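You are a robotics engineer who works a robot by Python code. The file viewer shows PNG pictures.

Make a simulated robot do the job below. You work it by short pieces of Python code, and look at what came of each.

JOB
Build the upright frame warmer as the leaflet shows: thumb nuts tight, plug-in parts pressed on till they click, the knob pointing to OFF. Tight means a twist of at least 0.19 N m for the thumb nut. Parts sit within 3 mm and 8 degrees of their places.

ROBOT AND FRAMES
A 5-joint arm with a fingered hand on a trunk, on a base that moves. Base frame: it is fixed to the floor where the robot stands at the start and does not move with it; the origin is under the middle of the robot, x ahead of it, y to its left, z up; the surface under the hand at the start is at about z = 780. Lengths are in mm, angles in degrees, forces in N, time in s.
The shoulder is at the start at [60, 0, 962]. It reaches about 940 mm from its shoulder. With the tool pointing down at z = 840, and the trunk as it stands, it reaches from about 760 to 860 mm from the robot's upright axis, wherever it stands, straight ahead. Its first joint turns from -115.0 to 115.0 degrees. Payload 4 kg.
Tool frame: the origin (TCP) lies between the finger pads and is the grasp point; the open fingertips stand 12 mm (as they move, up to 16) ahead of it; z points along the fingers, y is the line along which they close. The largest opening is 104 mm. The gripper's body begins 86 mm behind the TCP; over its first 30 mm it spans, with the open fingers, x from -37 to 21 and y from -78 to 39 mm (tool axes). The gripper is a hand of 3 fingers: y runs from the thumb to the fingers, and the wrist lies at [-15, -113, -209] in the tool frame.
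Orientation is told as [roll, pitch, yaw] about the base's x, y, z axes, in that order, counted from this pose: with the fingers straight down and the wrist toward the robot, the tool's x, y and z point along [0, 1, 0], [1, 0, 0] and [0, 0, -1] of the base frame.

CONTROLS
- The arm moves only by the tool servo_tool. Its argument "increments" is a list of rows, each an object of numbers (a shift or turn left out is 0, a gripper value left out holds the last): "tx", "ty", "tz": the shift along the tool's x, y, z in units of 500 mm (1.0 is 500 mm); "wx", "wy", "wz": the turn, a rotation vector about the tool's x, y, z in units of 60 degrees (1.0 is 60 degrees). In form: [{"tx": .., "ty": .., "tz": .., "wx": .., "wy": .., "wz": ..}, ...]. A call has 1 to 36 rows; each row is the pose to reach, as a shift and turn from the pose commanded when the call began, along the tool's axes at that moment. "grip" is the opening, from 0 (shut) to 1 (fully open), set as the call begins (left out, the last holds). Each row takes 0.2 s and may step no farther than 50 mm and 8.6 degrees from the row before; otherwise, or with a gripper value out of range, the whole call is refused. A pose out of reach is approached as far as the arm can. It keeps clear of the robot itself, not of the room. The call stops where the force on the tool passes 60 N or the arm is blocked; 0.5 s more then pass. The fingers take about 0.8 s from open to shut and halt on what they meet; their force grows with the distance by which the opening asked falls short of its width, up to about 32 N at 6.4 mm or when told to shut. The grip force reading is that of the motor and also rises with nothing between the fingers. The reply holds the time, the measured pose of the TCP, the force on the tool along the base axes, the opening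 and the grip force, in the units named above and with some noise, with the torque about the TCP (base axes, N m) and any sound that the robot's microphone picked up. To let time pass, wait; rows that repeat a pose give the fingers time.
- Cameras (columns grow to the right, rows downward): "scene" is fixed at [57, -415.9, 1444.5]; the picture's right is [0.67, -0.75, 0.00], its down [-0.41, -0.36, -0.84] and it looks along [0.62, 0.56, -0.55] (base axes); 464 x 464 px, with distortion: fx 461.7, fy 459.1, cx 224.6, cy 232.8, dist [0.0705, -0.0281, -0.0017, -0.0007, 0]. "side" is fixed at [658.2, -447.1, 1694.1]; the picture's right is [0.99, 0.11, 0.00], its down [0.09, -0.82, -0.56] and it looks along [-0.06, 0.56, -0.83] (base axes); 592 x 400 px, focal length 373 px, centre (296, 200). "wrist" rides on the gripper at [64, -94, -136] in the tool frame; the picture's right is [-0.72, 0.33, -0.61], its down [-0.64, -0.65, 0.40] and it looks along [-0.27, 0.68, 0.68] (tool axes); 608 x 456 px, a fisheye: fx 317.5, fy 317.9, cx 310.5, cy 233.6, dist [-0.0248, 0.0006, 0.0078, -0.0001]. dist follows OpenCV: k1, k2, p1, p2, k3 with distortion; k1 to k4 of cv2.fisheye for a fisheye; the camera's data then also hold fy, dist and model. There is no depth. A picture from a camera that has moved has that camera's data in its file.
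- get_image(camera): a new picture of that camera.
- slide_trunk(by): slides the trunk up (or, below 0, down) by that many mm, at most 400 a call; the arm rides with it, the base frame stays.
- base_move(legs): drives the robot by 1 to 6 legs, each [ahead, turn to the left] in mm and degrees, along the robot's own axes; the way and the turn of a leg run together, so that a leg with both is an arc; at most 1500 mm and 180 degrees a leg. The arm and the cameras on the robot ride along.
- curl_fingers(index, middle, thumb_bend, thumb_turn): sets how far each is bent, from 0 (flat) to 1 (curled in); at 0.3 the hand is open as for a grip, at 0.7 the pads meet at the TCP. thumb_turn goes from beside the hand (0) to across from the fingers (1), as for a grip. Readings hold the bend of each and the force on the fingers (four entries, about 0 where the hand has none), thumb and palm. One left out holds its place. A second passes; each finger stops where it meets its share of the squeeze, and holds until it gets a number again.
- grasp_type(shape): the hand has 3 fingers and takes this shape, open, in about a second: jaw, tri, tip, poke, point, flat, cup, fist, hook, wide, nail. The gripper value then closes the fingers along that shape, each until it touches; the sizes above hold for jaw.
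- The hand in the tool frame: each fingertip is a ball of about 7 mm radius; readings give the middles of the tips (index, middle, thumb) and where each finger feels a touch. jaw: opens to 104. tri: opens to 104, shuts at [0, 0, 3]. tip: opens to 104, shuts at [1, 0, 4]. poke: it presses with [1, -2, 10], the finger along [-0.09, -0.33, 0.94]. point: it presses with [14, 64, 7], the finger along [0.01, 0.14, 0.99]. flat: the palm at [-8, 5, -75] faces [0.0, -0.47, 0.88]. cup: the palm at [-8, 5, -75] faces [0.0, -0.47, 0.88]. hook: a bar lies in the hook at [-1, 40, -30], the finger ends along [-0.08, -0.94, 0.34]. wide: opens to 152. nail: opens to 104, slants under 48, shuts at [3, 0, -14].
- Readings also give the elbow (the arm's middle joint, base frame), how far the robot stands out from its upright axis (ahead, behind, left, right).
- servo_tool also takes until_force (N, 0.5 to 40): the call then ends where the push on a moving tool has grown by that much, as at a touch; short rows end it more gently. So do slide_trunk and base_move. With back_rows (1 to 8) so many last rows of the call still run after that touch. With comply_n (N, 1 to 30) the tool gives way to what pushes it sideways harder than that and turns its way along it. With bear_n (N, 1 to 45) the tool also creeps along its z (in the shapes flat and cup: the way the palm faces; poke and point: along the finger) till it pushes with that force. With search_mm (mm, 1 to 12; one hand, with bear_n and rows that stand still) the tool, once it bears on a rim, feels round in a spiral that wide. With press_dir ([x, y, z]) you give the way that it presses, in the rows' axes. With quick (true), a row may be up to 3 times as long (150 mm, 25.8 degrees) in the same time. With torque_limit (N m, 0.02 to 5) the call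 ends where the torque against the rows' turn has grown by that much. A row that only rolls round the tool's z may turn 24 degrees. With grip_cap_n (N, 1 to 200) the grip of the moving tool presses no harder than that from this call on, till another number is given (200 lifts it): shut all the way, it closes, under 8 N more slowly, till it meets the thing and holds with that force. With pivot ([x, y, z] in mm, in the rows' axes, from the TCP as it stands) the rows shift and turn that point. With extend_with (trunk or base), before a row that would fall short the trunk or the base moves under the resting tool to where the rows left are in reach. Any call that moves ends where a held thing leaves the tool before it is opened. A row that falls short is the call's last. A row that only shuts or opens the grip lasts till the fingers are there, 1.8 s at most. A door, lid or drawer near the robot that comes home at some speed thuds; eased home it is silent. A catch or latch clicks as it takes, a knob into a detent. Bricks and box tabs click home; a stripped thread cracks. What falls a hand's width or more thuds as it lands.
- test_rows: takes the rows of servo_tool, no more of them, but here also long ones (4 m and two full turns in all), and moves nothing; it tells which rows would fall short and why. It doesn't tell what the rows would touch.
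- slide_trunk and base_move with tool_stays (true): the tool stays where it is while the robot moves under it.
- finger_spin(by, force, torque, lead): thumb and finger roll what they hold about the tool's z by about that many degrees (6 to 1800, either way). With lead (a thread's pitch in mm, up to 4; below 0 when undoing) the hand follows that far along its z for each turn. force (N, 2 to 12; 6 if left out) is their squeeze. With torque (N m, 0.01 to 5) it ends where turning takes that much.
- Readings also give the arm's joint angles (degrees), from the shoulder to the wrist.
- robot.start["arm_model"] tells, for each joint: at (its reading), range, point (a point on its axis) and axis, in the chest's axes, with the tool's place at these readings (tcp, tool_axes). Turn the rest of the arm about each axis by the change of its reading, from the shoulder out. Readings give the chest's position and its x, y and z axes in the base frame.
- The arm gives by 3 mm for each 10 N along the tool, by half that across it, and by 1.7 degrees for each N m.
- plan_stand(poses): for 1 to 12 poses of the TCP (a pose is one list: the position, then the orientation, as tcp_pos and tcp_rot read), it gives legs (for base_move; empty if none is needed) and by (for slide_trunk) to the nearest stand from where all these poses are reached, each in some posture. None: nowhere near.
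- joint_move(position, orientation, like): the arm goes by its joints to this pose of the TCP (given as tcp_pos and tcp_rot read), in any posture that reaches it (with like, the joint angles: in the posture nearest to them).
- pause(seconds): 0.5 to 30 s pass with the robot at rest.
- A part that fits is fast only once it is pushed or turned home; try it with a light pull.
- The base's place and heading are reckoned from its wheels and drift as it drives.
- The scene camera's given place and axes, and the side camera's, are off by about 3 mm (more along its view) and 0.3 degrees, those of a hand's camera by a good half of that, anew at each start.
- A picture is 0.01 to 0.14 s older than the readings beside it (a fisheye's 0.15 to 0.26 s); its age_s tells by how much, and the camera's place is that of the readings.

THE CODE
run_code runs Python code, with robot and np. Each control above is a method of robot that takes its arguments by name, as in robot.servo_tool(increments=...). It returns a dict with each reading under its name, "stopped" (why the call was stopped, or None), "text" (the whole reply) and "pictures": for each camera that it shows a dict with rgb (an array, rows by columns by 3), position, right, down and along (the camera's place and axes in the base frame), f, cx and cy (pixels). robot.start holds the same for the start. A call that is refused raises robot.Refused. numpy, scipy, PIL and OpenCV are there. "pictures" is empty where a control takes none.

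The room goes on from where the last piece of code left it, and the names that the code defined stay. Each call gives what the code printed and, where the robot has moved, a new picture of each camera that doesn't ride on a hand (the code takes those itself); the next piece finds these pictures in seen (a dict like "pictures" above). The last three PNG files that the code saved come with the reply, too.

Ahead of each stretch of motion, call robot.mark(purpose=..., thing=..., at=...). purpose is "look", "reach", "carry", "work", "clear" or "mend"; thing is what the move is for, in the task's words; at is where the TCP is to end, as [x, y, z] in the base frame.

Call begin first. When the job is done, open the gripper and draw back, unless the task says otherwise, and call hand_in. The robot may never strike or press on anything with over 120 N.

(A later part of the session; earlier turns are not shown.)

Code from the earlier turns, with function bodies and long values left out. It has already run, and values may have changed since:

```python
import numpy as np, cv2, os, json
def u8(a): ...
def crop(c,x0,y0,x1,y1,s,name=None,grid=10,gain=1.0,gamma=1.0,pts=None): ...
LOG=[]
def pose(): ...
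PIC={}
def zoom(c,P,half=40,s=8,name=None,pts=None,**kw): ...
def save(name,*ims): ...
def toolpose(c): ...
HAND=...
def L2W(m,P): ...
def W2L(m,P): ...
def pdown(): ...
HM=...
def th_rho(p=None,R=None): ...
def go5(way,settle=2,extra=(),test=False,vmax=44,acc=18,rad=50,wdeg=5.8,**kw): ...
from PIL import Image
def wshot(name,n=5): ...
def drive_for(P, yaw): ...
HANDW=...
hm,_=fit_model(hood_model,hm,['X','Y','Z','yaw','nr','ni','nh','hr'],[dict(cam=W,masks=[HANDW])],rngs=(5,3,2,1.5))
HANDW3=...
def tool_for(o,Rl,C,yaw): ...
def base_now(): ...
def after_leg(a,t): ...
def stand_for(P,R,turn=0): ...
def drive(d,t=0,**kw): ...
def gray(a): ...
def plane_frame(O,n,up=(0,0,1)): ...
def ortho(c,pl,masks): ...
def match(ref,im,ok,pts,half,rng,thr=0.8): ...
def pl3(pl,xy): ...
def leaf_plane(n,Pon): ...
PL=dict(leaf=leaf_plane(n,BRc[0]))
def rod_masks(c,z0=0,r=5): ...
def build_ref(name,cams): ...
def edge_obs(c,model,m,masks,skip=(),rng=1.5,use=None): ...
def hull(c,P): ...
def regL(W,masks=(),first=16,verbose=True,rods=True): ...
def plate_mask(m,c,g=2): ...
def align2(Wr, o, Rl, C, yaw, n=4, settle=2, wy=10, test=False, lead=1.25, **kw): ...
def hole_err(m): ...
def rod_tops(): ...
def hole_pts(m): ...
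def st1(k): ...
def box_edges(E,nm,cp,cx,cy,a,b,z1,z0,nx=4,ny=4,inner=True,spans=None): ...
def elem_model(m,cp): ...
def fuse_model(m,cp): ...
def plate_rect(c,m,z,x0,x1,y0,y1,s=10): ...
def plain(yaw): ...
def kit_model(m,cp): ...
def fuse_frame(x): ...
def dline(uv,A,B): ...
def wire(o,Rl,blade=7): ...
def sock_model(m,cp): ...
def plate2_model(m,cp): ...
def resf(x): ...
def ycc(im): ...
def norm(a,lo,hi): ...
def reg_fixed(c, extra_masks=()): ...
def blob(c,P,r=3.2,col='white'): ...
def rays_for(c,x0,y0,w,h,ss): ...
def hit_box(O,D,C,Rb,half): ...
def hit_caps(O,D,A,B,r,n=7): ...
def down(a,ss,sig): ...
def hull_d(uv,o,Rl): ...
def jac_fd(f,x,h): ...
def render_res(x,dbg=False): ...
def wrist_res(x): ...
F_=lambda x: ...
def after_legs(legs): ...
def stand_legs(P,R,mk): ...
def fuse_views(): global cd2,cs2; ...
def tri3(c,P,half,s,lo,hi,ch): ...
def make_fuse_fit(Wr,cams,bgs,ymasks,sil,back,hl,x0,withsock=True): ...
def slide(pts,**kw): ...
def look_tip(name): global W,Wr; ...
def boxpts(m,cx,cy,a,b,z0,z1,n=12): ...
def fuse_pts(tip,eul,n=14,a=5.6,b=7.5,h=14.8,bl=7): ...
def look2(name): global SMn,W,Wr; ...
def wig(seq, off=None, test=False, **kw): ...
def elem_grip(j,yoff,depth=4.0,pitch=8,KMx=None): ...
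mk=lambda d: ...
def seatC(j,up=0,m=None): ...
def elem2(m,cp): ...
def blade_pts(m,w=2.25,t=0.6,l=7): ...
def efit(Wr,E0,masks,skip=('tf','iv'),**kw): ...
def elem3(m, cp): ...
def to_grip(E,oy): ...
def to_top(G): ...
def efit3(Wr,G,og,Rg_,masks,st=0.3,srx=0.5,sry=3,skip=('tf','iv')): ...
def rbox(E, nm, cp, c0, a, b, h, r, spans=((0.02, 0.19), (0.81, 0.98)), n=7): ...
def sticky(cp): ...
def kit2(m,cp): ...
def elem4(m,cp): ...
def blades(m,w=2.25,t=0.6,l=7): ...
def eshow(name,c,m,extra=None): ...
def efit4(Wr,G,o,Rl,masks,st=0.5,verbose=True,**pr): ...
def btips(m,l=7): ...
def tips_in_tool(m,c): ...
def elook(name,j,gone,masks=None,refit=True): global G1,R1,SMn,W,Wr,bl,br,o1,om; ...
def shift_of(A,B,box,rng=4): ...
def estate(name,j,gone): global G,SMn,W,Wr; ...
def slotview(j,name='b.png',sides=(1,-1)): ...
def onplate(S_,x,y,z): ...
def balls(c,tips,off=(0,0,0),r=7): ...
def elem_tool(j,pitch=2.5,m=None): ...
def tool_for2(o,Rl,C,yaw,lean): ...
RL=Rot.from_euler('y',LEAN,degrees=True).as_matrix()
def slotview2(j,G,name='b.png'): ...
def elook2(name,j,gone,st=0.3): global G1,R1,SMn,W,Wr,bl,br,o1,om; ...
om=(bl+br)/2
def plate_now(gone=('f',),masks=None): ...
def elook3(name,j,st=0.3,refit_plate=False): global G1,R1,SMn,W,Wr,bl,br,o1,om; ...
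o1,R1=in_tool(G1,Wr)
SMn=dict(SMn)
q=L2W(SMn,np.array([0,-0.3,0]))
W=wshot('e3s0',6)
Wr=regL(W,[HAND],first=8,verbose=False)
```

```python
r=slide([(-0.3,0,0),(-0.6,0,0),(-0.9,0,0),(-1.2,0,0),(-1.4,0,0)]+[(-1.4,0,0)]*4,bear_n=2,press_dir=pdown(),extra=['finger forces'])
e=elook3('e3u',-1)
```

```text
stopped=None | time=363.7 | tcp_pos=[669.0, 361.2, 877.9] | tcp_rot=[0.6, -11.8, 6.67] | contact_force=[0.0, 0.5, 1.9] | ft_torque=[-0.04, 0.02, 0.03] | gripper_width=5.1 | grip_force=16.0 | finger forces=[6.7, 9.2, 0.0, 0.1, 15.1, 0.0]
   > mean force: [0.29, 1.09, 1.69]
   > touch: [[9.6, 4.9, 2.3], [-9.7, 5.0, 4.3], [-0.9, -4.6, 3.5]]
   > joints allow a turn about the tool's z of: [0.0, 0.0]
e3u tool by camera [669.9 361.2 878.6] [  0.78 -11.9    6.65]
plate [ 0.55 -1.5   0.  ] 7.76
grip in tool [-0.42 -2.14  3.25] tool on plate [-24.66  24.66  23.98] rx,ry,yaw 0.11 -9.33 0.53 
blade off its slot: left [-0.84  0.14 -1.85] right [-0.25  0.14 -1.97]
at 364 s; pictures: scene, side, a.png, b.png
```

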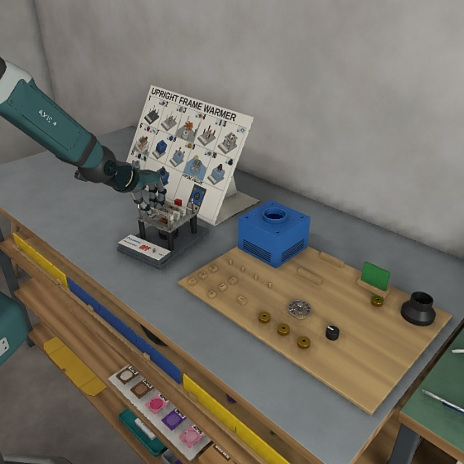

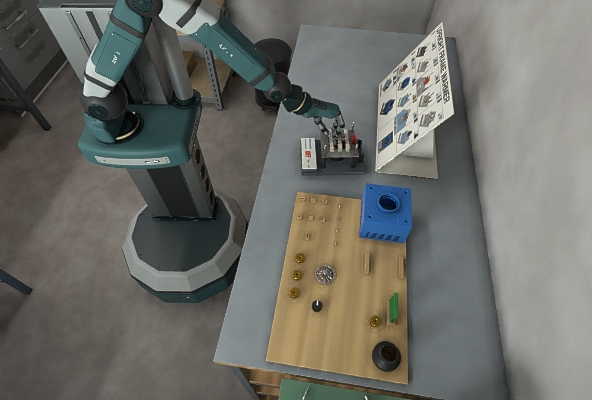

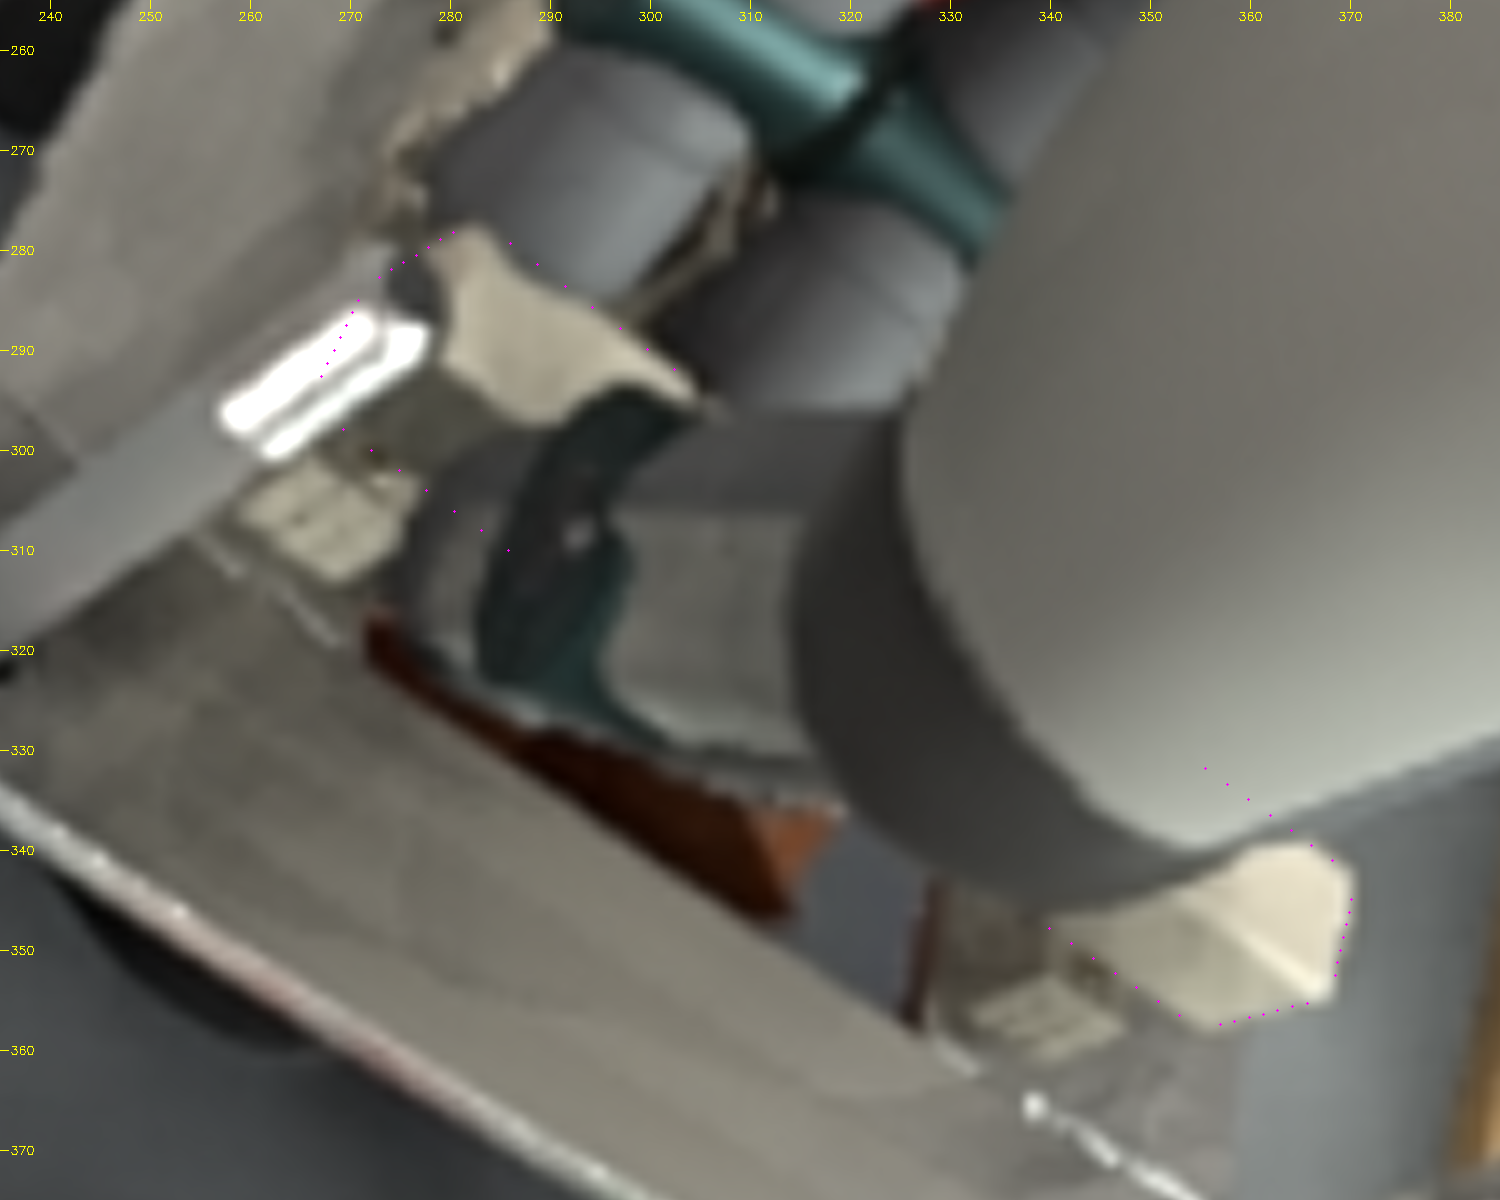

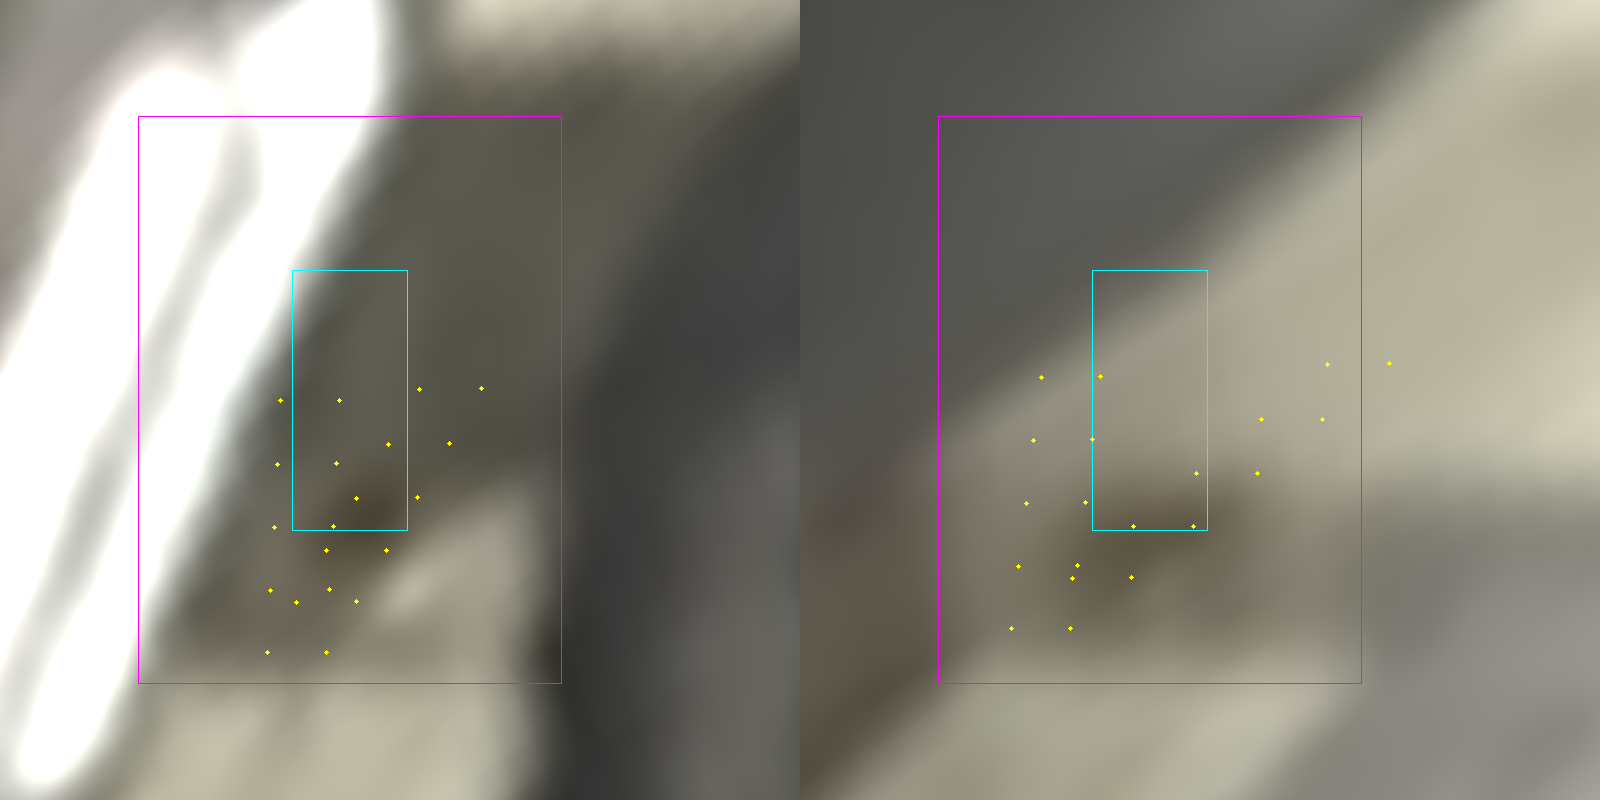

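```python
r=slide([(0.2,0.1,-0.7),(0.4,0.2,-1.4),(0.4,0.2,-1.6),(0.4,0.2,-1.6)],extra=['finger forces'])
e=elook3('e3v',-1)
assert max(e[0][2],e[1][2])<-2.0
robot.mark(purpose='clear',thing='heater element',at=[670,361,891])
r=slide([(0,0.1,0.5),(0,0.2,2.0),(0,0.2,5),(0,0.2,10),(0,0.2,14),(0,0.2,15),(0,0.2,15)],grip=0.16,extra=['finger forces','fingertips'])
W=wshot('e3w',10); Wr=regL(W,[HAND],first=8,verbose=False)
save('a.png',crop(Wr,215,255,385,395,10,gain=1.2))
```

```text
stopped=None | time=364.6 | tcp_pos=[670.2, 362.8, 876.8] | tcp_rot=[0.6, -11.8, 6.67] | contact_force=[-0.6, 0.7, 2.0] | ft_torque=[-0.04, -0.01, 0.01] | gripper_width=5.1 | grip_force=15.7 | finger forces=[6.5, 9.2, 0.0, 0.0, 15.2, 0.0]
   > touch: [[8.9, 4.8, 3.5], [-10.0, 4.9, 4.0], [-0.1, -5.3, 2.5]]
   > joints allow a turn about the tool's z of: [0.0, 0.0]
e3v tool by camera [670.  362.2 878.1] [  0.66 -11.82   6.73]
plate [ 0.53 -1.43  0.  ] 7.69
grip in tool [-0.47 -2.15  3.24] tool on plate [-24.5   24.8   23.07] rx,ry,yaw -0.31 -9.21 0.6 
blade off its slot: left [-0.72  0.12 -2.81] right [-0.13  0.13 -2.48]
stopped=None | time=366.8 | tcp_pos=[670.7, 362.3, 890.8] | tcp_rot=[0.6, -11.8, 6.57] | contact_force=[-0.3, 0.0, -0.1] | ft_torque=[0.0, 0.0, 0.02] | gripper_width=15.6 | grip_force=0.1 | finger forces=[0.1, 0.0, 0.0, 0.1, 0.1, 0.0] | fingertips=[[8.2, 13.5, 4.8], [-9.1, 15.6, 4.3], [0.3, -16.1, 3.1]]
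   > joints allow a turn about the tool's z of: [0.0, 0.0]
e3w tool by camera [670.2 361.3 892.5] [  0.67 -11.92   6.68]
at 367 s; pictures: scene, side, b.png, a.png
```

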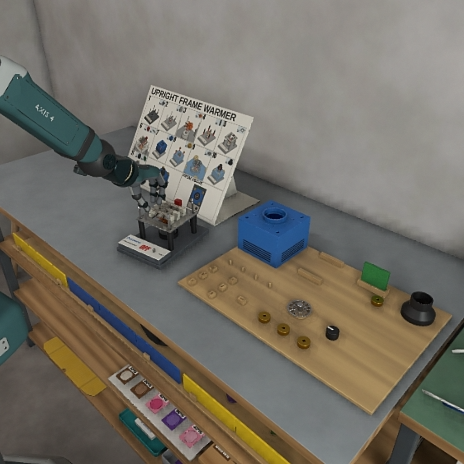

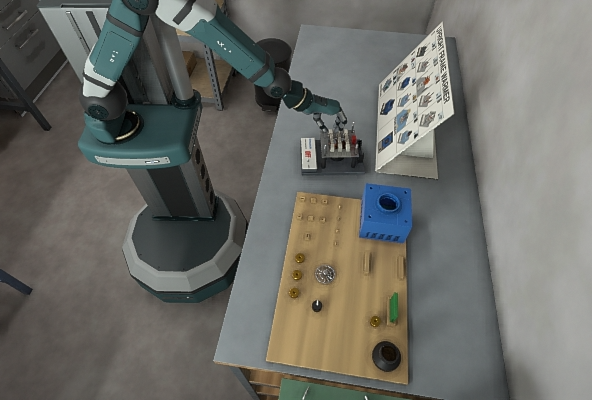

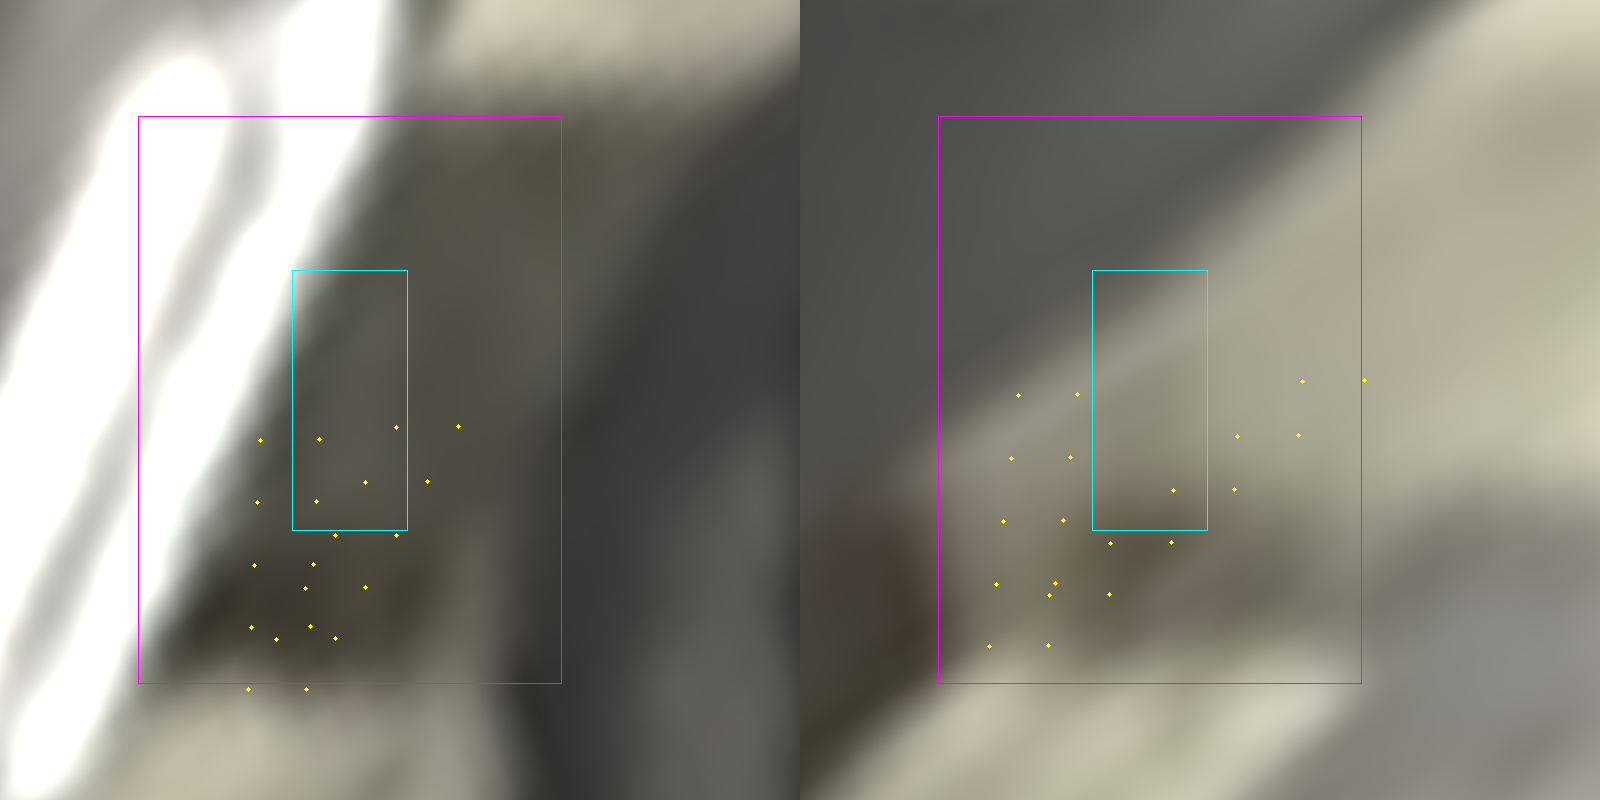

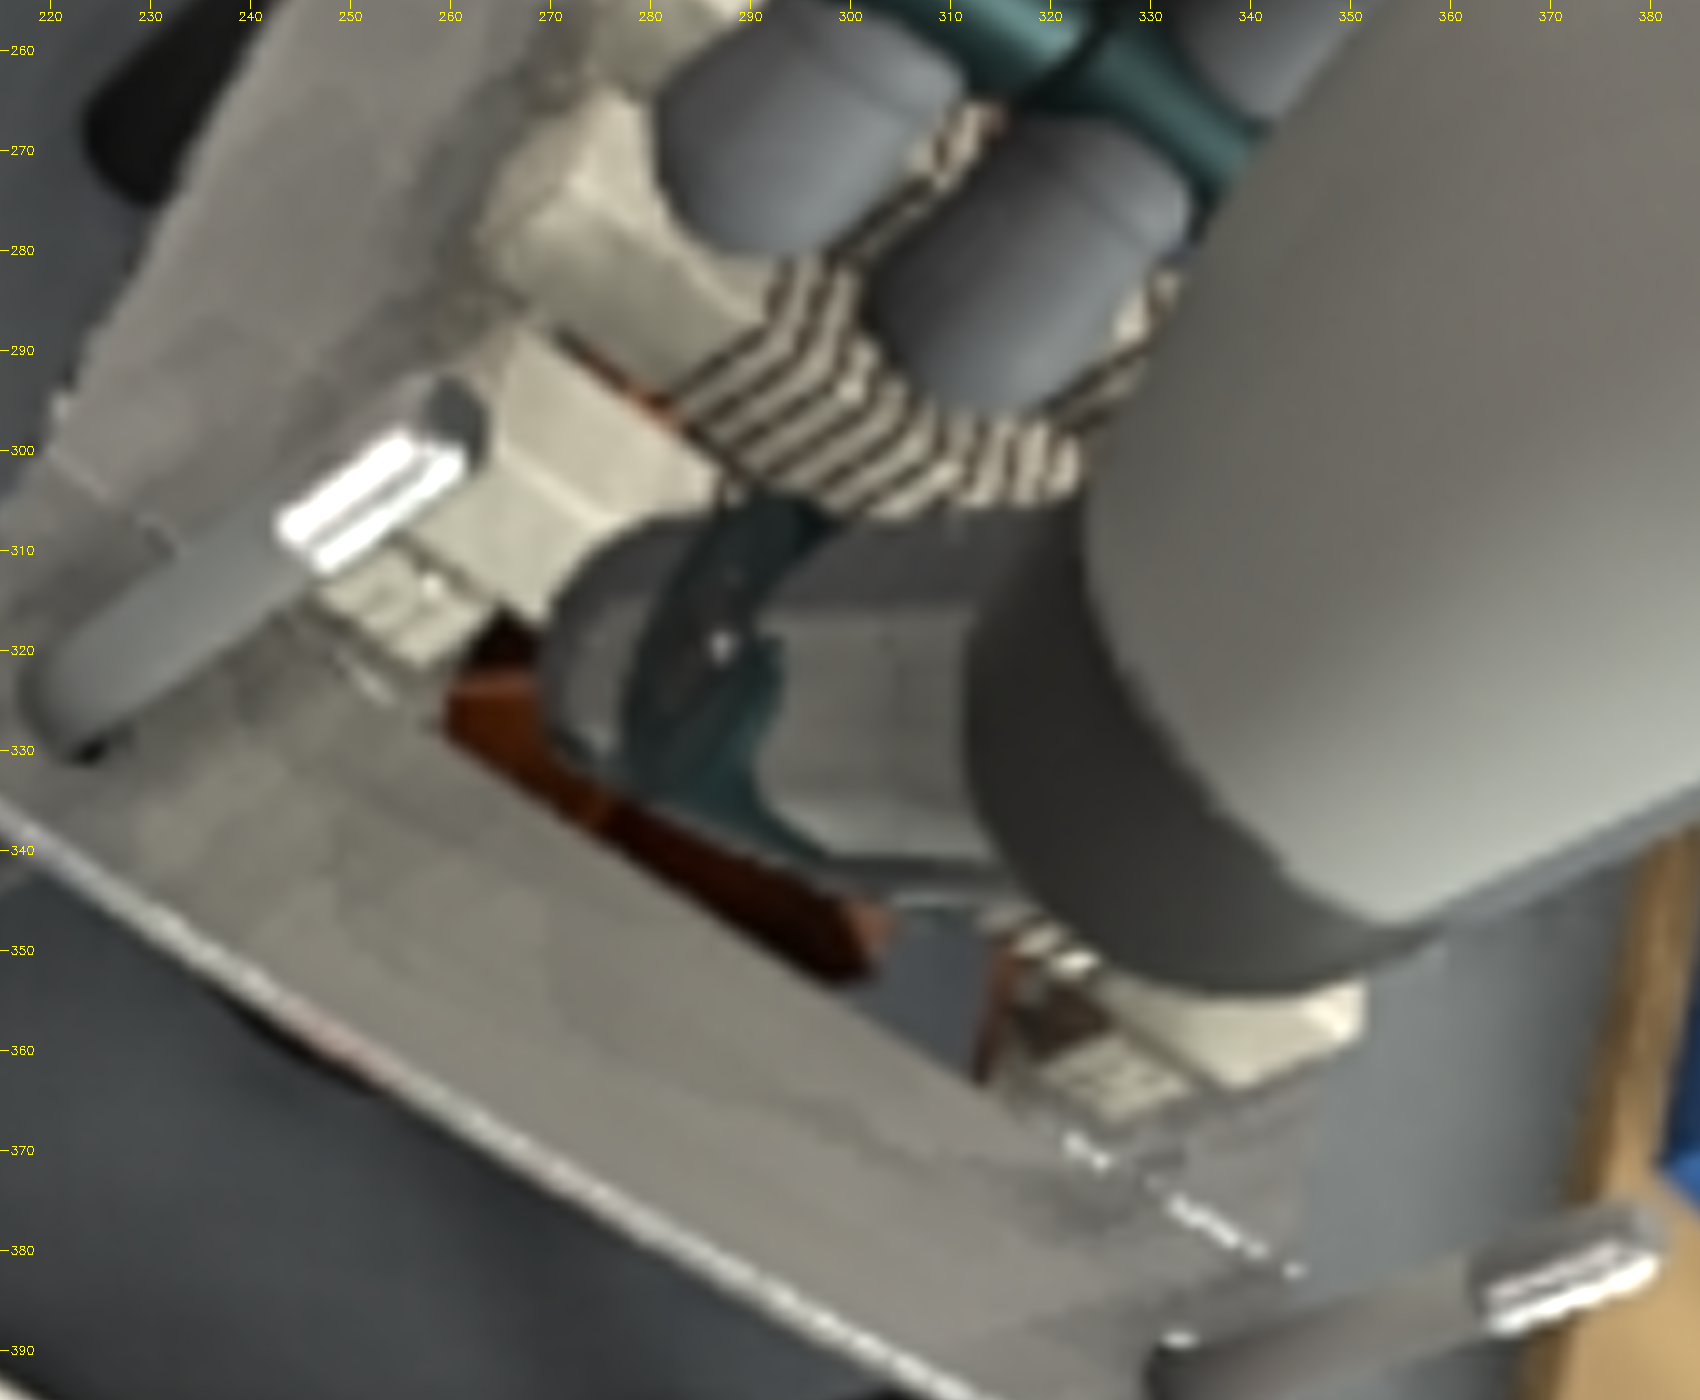

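```python
SMn=dict(SMn); q=L2W(SMn,np.array([-0.3,0,0])); SMn['X'],SMn['Y']=q[0],q[1]
p,_=toolpose(Wr); pm,_=pose(); t0=th_rho()
T=L2W(SMn,np.array([-23-14.0,0,33.0]))+pm-p
robot.mark(purpose='work',thing='heater element',at=[float(v) for v in (T-[0,0,6]).round()])
r=go5([[T[0]+1,T[1]+2,pm[2],t0[0],0],[*T,t0[0],0]],settle=0,vmax=12,acc=7,rad=4)
r=slide([(0,0,-z) for z in np.arange(1.5,15,1.5)],until_force=12,extra=['finger forces'])
W=wshot('e3x',10); Wr=regL(W,[HAND],first=8,verbose=False); print(W2L(SMn,toolpose(Wr)[0]))
save('a.png',crop(Wr,215,225,385,385,9,gain=1.2))
```

```text
stopped=None | time=368.3 | tcp_pos=[660.6, 336.5, 889.0] | tcp_rot=[-0.1, -11.9, 5.37] | contact_force=[0.3, 0.0, 0.2] | ft_torque=[-0.01, 0.03, -0.02] | gripper_width=15.9 | grip_force=0.1
   > joints allow a turn about the tool's z of: [0.0, 0.0]
stopped=stopped in row 9: the force on the tool changed by as much as was asked; the commanded pose now lies on the row's line, as far along as the tool got | time=370.8 | tcp_pos=[661.4, 336.3, 881.5] | tcp_rot=[-0.2, -12.6, 5.27] | contact_force=[0.2, 1.1, 4.1] | ft_torque=[-0.02, -0.03, 0.03] | gripper_width=15.1 | grip_force=0.0 | finger forces=[0.5, 2.8, 0.0, 0.0, 0.0, 0.0]
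   > touch: [[12.8, 15.3, 12.6], [-11.8, 13.2, 11.9], -]
   > joints allow a turn about the tool's z of: [0.0, 0.0]
   > heard: snap
   > stopped in row 9: the force on the tool changed by as much as was asked; the commanded pose now lies on the row's line, as far along as the tool got
e3x tool by camera [661.3 336.5 880.9] [ -0.16 -12.5    5.44]
[-35.92469301   0.44485595  27.79387711]
at 371 s; pictures: scene, side, a.png
```

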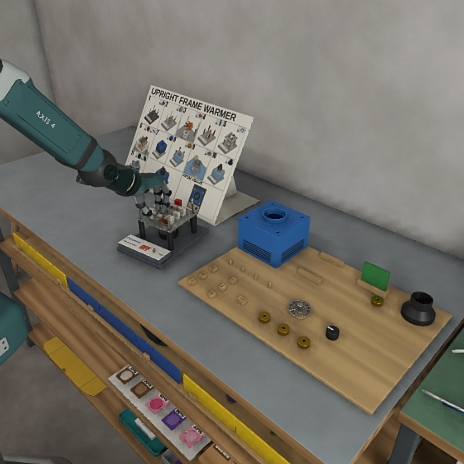

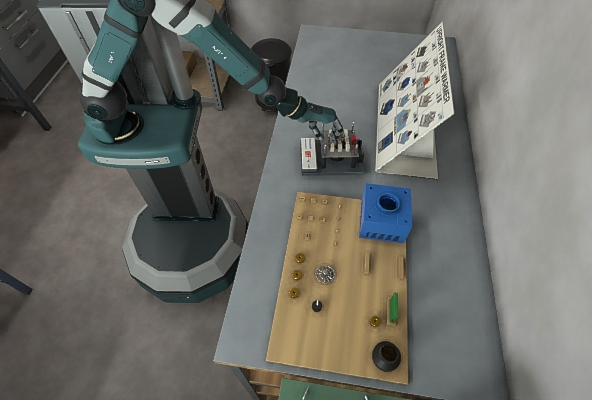

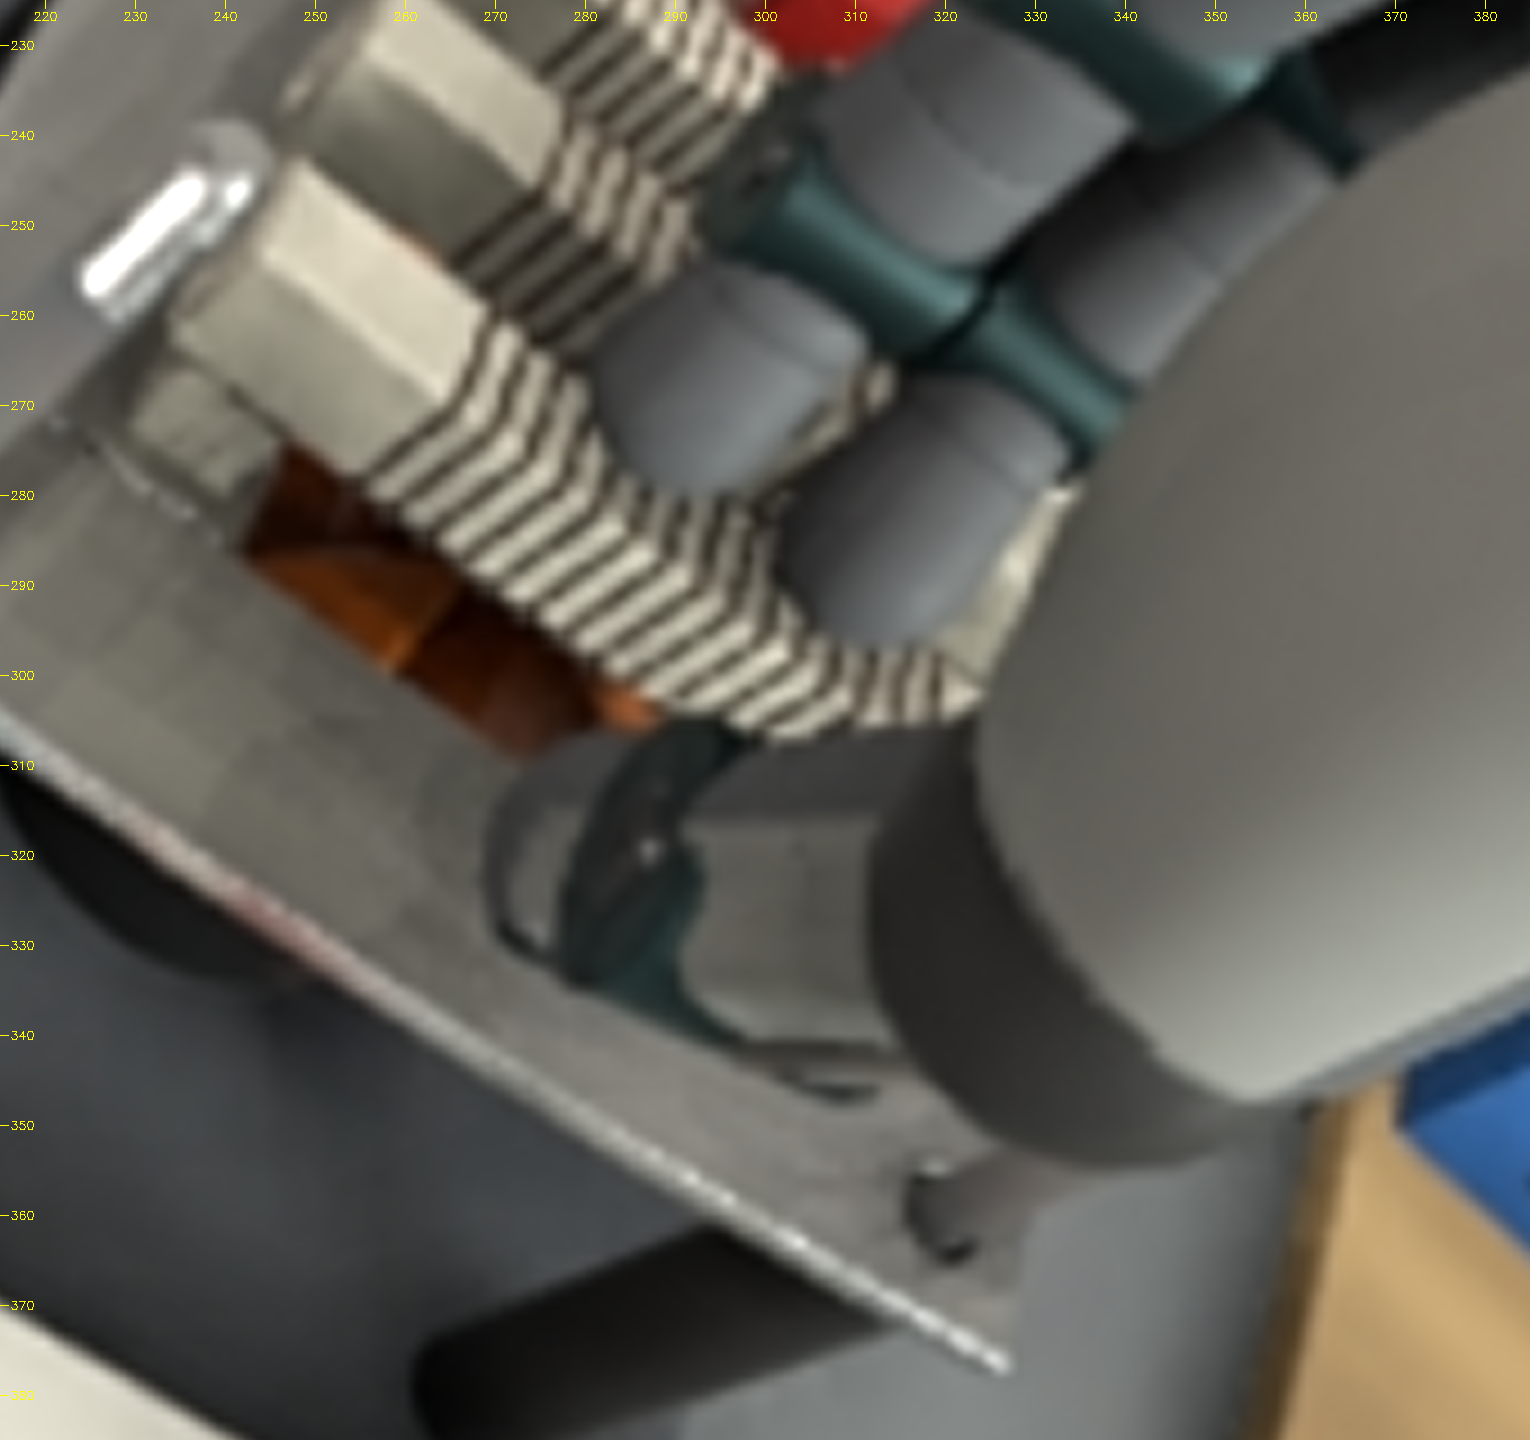

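```python
for i,(n,kw,r) in enumerate(LOG):
    if r.get('shape') in ('wide','fingers') and r['gripper_width']>60:
        print(i,n,{k:v for k,v in kw.items() if k not in('increments','press_dir')},r['gripper_width'],r['grip_force'],r['bend'],r['fingertips'],r.get('touch'),r['finger forces'])
print(HM); print(hm)
print(HANDW,HANDW3)
save('a.png',zoom(PIC['e3c'],np.array([836,115,850.]),90,5),zoom(PIC['e2h'],np.array([820,135,850.]),90,5))
Image.fromarray(u8(PIC['p_c2']['rgb'])).resize((1216,912)).save('c.png')
```

```text
83 grasp_type {'shape': 'wide'} 149.4 0.0 [0.15, 0.17, 0.0, 1.0] [[6.2, 81.2, -13.4], [-11.0, 81.0, -11.7], [-2.5, -82.6, -12.8]] None [0.0, 0.0, 0.0, 0.1, 0.0, 0.0]
84 servo_tool {'grip': 0.82} 123.1 0.1 [0.25, 0.24, 0.0, 0.99] [[5.8, 69.0, -3.4], [-10.6, 70.0, -2.0], [-0.1, -68.6, -3.9]] None [0.1, 0.0, 0.0, 0.0, 0.0, 0.0]
85 servo_tool {'until_force': 4} 123.1 0.0 [0.25, 0.24, 0.0, 0.99] [[5.8, 69.0, -3.4], [-10.6, 70.0, -2.0], [-0.1, -68.6, -3.9]] None [0.1, 0.1, 0.0, 0.0, 0.0, 0.1]
86 servo_tool {'grip': 0.6, 'grip_cap_n': 16} 106.6 16.3 [0.29, 0.3, 0.36, 0.97] [[6.7, 58.6, 1.9], [-10.9, 59.0, 2.9], [-0.3, -61.3, 1.2]] [[6.5, 54.6, 2.3], [-10.0, 54.1, 3.2], [0.2, -56.0, 0.9]] [14.2, 4.3, 0.0, 0.0, 17.8, 0.1]
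87 servo_tool {} 93.0 0.0 [0.34, 0.35, 0.36, 0.98] [[6.2, 51.1, 4.7], [-10.5, 53.5, 4.5], [-0.3, -52.8, 3.1]] None [0.0, 0.0, 0.0, 0.1, 0.0, 0.0]
88 servo_tool {'grip': 0.785, 'until_force': 3} 116.4 0.0 [0.25, 0.26, 0.04, 0.98] [[5.5, 65.0, 0.9], [-11.1, 67.3, -0.4], [-0.4, -66.4, -3.6]] None [0.2, 0.0, 0.0, 0.0, 0.0, 0.0]
89 servo_tool {'grip': 0.6, 'grip_cap_n': 9} 109.8 8.7 [0.29, 0.3, 0.38, 0.97] [[5.4, 60.0, 1.3], [-10.8, 60.3, 2.4], [-0.1, -62.8, -0.4]] [[7.2, 53.3, -3.4], None, [-0.1, -57.2, -3.1]] [7.8, 0.0, 0.0, 0.0, 9.9, 0.1]
90 curl_fingers {'middle': 0.36} 108.3 9.8 [0.29, 0.32, 0.36, 0.97] [[5.4, 60.5, 1.6], [-10.9, 57.1, 2.6], [-0.1, -62.8, -0.4]] [[6.3, 54.2, -3.5], [-11.3, 53.2, 0.2], [0.0, -57.0, -3.3]] [5.0, 3.8, 0.0, 0.1, 10.7, 0.0]
91 servo_tool {} 107.5 9.8 [0.29, 0.32, 0.36, 0.97] [[6.8, 60.1, 2.3], [-10.9, 57.1, 2.6], [0.9, -62.5, 0.1]] [[6.9, 53.3, -1.4], [-10.5, 53.2, 0.2], [0.0, -56.7, -1.4]] [5.9, 4.4, 0.1, 0.0, 10.0, 0.0]
92 servo_tool {} 107.8 11.6 [0.29, 0.31, 0.36, 0.97] [[6.4, 59.9, 2.8], [-10.9, 57.1, 2.6], [0.9, -62.5, 0.1]] [[6.9, 53.7, -1.6], [-11.1, 54.2, 1.7], [1.7, -56.4, -1.6]] [6.7, 4.8, 0.0, 0.0, 11.1, 0.0]
93 servo_tool {'grip': 0.775, 'grip_cap_n': 8, 'until_force': 2} 125.1 0.0 [0.26, 0.26, 0.11, 1.0] [[6.7, 68.1, -1.9], [-10.4, 67.1, 0.4], [1.2, -70.1, -4.4]] None [0.0, 0.1, 0.0, 0.0, 0.0, 0.0]
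94 servo_tool {'grip': 0.75, 'grip_cap_n': 8} 115.8 0.1 [0.29, 0.28, 0.19, 0.97] [[5.8, 62.9, 0.3], [-11.0, 64.6, 0.5], [1.0, -64.1, -0.7]] None [0.0, 0.0, 0.0, 0.0, 0.0, 0.1]
95 curl_fingers {'index': 0.38, 'middle': 0.38} 108.5 4.8 [0.33, 0.34, 0.19, 0.97] [[7.0, 56.9, 1.5], [-11.3, 53.4, 2.8], [0.1, -66.6, -0.7]] [[7.0, 51.0, -2.6], [-10.1, 50.0, 0.2], [-0.4, -59.5, -7.3]] [1.8, 3.5, 0.1, 0.1, 4.4, 0.1]
96 servo_tool {} 108.2 4.6 [0.33, 0.35, 0.19, 0.97] [[7.0, 56.9, 1.5], [-9.8, 53.1, 3.4], [0.1, -66.6, -0.7]] [[7.9, 51.1, -1.5], [-9.8, 49.7, -1.8], [0.3, -59.0, -5.7]] [1.5, 3.2, 0.0, 0.0, 4.5, 0.0]
97 curl_fingers {'index': 0.42} 107.5 5.9 [0.34, 0.35, 0.18, 0.97] [[7.0, 54.7, 1.7], [-9.8, 53.1, 3.4], [-0.7, -66.9, -1.6]] [[6.9, 49.7, -1.2], [-10.8, 49.9, -1.2], [0.0, -59.9, -5.7]] [3.2, 2.7, 0.1, 0.1, 5.7, 0.1]
98 servo_tool {} 107.5 5.1 [0.34, 0.35, 0.18, 0.97] [[7.0, 54.7, 1.7], [-9.4, 51.9, 2.7], [-0.7, -66.9, -1.6]] [[6.4, 49.9, -1.1], [-9.7, 49.9, -3.0], [0.3, -60.0, -3.8]] [2.9, 2.5, 0.0, 0.0, 5.0, 0.1]
99 base_move {'legs': [[-91.76605349742113, 12.0]]} 107.4 5.1 [0.34, 0.35, 0.18, 0.97] [[7.0, 54.7, 1.7], [-9.4, 51.9, 2.7], [-0.7, -66.9, -1.6]] [[7.6, 49.8, -1.0], [-10.2, 50.6, -3.5], [0.7, -60.2, -4.5]] [2.7, 2.4, 0.0, 0.0, 5.1, 0.1]
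100 servo_tool {} 107.4 5.0 [0.34, 0.36, 0.18, 0.97] [[7.0, 54.7, 1.7], [-9.4, 51.9, 2.7], [-0.7, -66.9, -1.6]] [[7.1, 50.7, -0.7], [-9.4, 50.4, -3.6], [0.3, -60.2, -4.6]] [2.9, 2.5, 0.1, 0.1, 5.1, 0.0]
101 servo_tool {} 107.4 5.0 [0.34, 0.36, 0.18, 0.97] [[7.0, 54.7, 1.7], [-9.4, 51.9, 2.7], [-0.7, -66.9, -1.6]] [[7.0, 50.8, -0.9], [-9.5, 49.8, -2.6], [-0.1, -60.3, -4.7]] [2.8, 2.4, 0.0, 0.0, 5.0, 0.0]
102 servo_tool {'until_force': 2.5} 107.5 5.5 [0.34, 0.36, 0.18, 0.97] [[7.0, 54.7, 1.7], [-9.4, 51.9, 2.7], [-0.7, -66.9, -1.6]] [[6.2, 49.4, -2.0], [-9.6, 49.9, -2.9], [-0.9, -60.0, -4.5]] [2.8, 2.8, 0.0, 0.1, 5.2, 0.0]
103 servo_tool {'grip': 0.84} 130.0 0.1 [0.24, 0.23, 0.0, 1.0] [[5.9, 71.5, -5.0], [-10.6, 71.2, -4.8], [-1.5, -72.1, -5.3]] None [0.1, 0.0, 0.0, 0.1, 0.1, 0.0]
104 servo_tool {} 130.1 0.1 [0.24, 0.23, 0.0, 1.0] [[6.3, 70.1, -4.7], [-10.4, 71.7, -3.6], [-0.6, -70.9, -4.7]] None [0.0, 0.1, 0.0, 0.0, 0.0, 0.0]
105 base_move {'legs': [[38.758493287794636, 0.0]]} 130.1 0.0 [0.24, 0.23, 0.0, 1.0] [[6.3, 70.1, -4.7], [-10.4, 71.7, -3.6], [-0.6, -70.9, -4.7]] None [0.0, 0.1, 0.0, 0.1, 0.2, 0.0]
{'X': np.float64(836.1917618212902), 'Y': np.float64(123.5303200129694), 'Z': 787, 'yaw': np.float64(-2.200870274348179), 'a': np.float64(60.954898956666), 'b': np.float64(60.80057333785562), 'h': np.float64(88.64362097487296), 'ha': np.float64(46.14907018352435), 'hb': np.float64(46.24334447848106), 'hr': np.float64(3.2677845425873535), 'nr': np.float64(25.36330199599955), 'nh': np.float64(10.394578075241938), 'ni': np.float64(25.160882471006097)}
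{'X': np.float64(836.9964777055054), 'Y': np.float64(115.56028828184157), 'Z': np.float64(789.8343804925756), 'yaw': np.float64(-2.549625830165113), 'a': np.float64(60.954898956666), 'b': np.float64(60.80057333785562), 'h': np.float64(88.64362097487296), 'ha': np.float64(46.14907018352435), 'hb': np.float64(46.24334447848106), 'hr': np.float64(3.7551743904829045), 'nr': np.float64(25.849317582881373), 'nh': np.float64(9.377136403774806), 'ni': np.float64(25.72996163471685)}
[[388. 160.]
 [360. 160.]
 [322. 195.]
 [335. 235.]
 [370. 240.]
 [330. 330.]
 [280. 365.]
 [232. 405.]
 [235. 440.]
 [300. 430.]
 [400. 380.]
 [430. 330.]
 [445. 375.]
 [505. 456.]
 [608. 456.]
 [608. 200.]
 [480. 178.]
 [410. 158.]] [[388. 160.]
 [345. 188.]
 [308. 215.]
 [318. 232.]
 [345. 245.]
 [352. 258.]
 [320. 300.]
 [300. 345.]
 [232. 390.]
 [236. 410.]
 [262. 412.]
 [305. 402.]
 [355. 375.]
 [430. 330.]
 [445. 375.]
 [505. 456.]
 [608. 456.]
 [608. 200.]
 [480. 178.]
 [410. 158.]]
at 371 s; pictures: a.png, c.png
```

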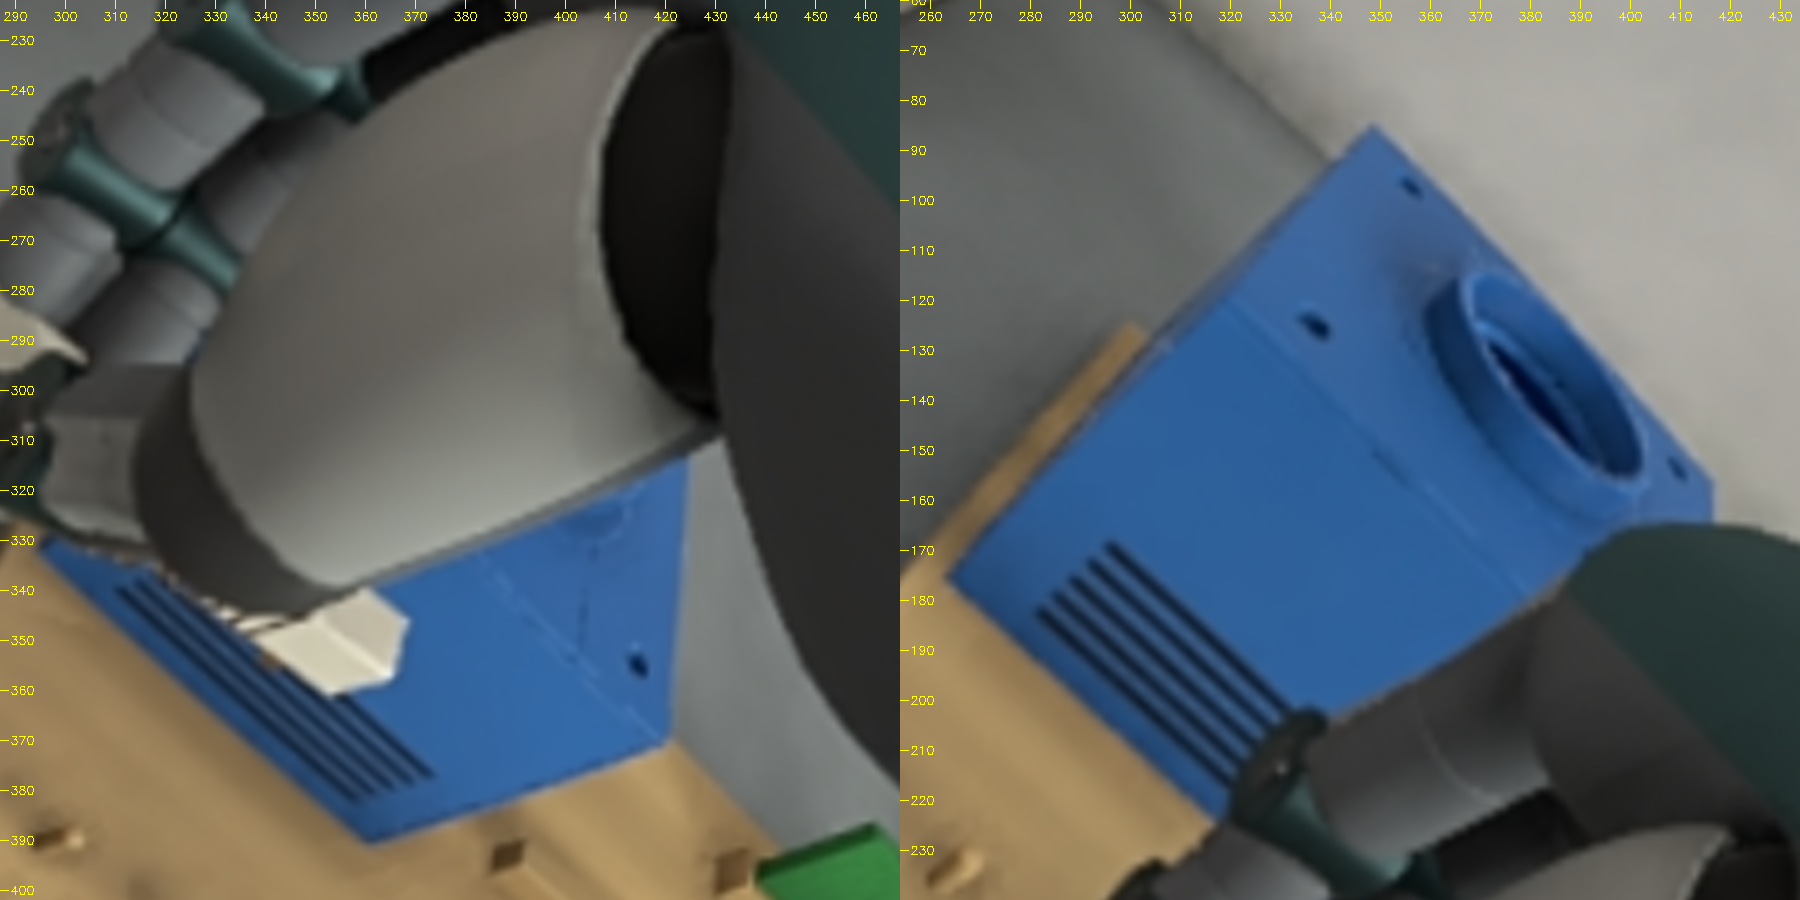

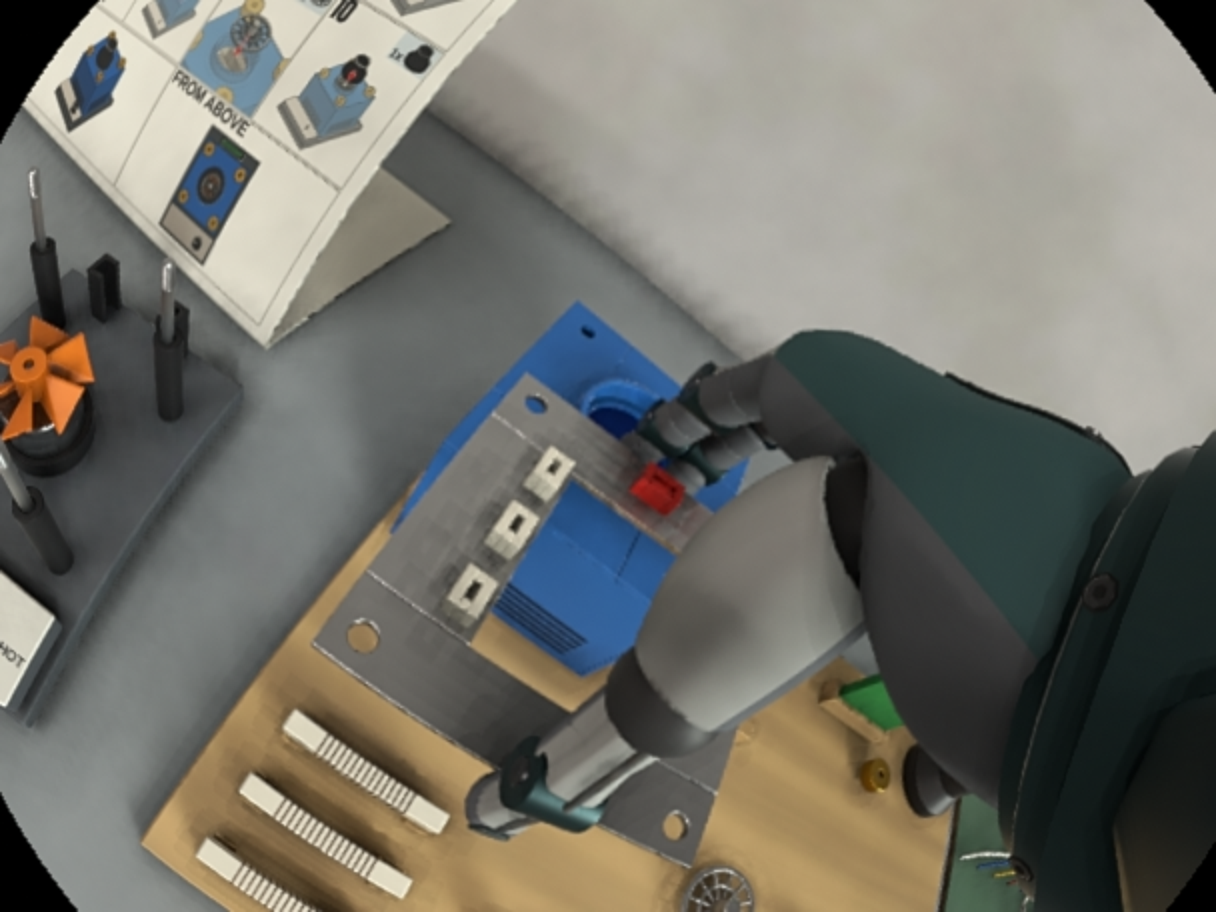

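```python
print({k:(v if not hasattr(v,'shape') else v.round(2)) for k,v in PL['leaf'].items()} if isinstance(PL['leaf'],dict) else PL['leaf'])
c=PIC['e2p']
Image.fromarray(crop(c,90,0,400,200,6,grid=0)).save('a.png')
c=PIC['f30']
save('b.png',crop(c,165,20,250,105,11,grid=0),crop(c,250,40,335,125,11,grid=0))
c=PIC['e1p']
save('c.png',crop(c,100,0,185,85,11,grid=0),crop(PIC['e1d'],80,15,165,100,11,grid=0))
```

```text
(array([ 999.41175867,  714.91099259, 1062.84731825]), array([-0.04669911, -0.998909  ,  0.        ]), array([-0.49872362,  0.02331539, -0.86644743]), 440, 335, 2.0)
at 371 s; pictures: a.png, b.png, c.png
```

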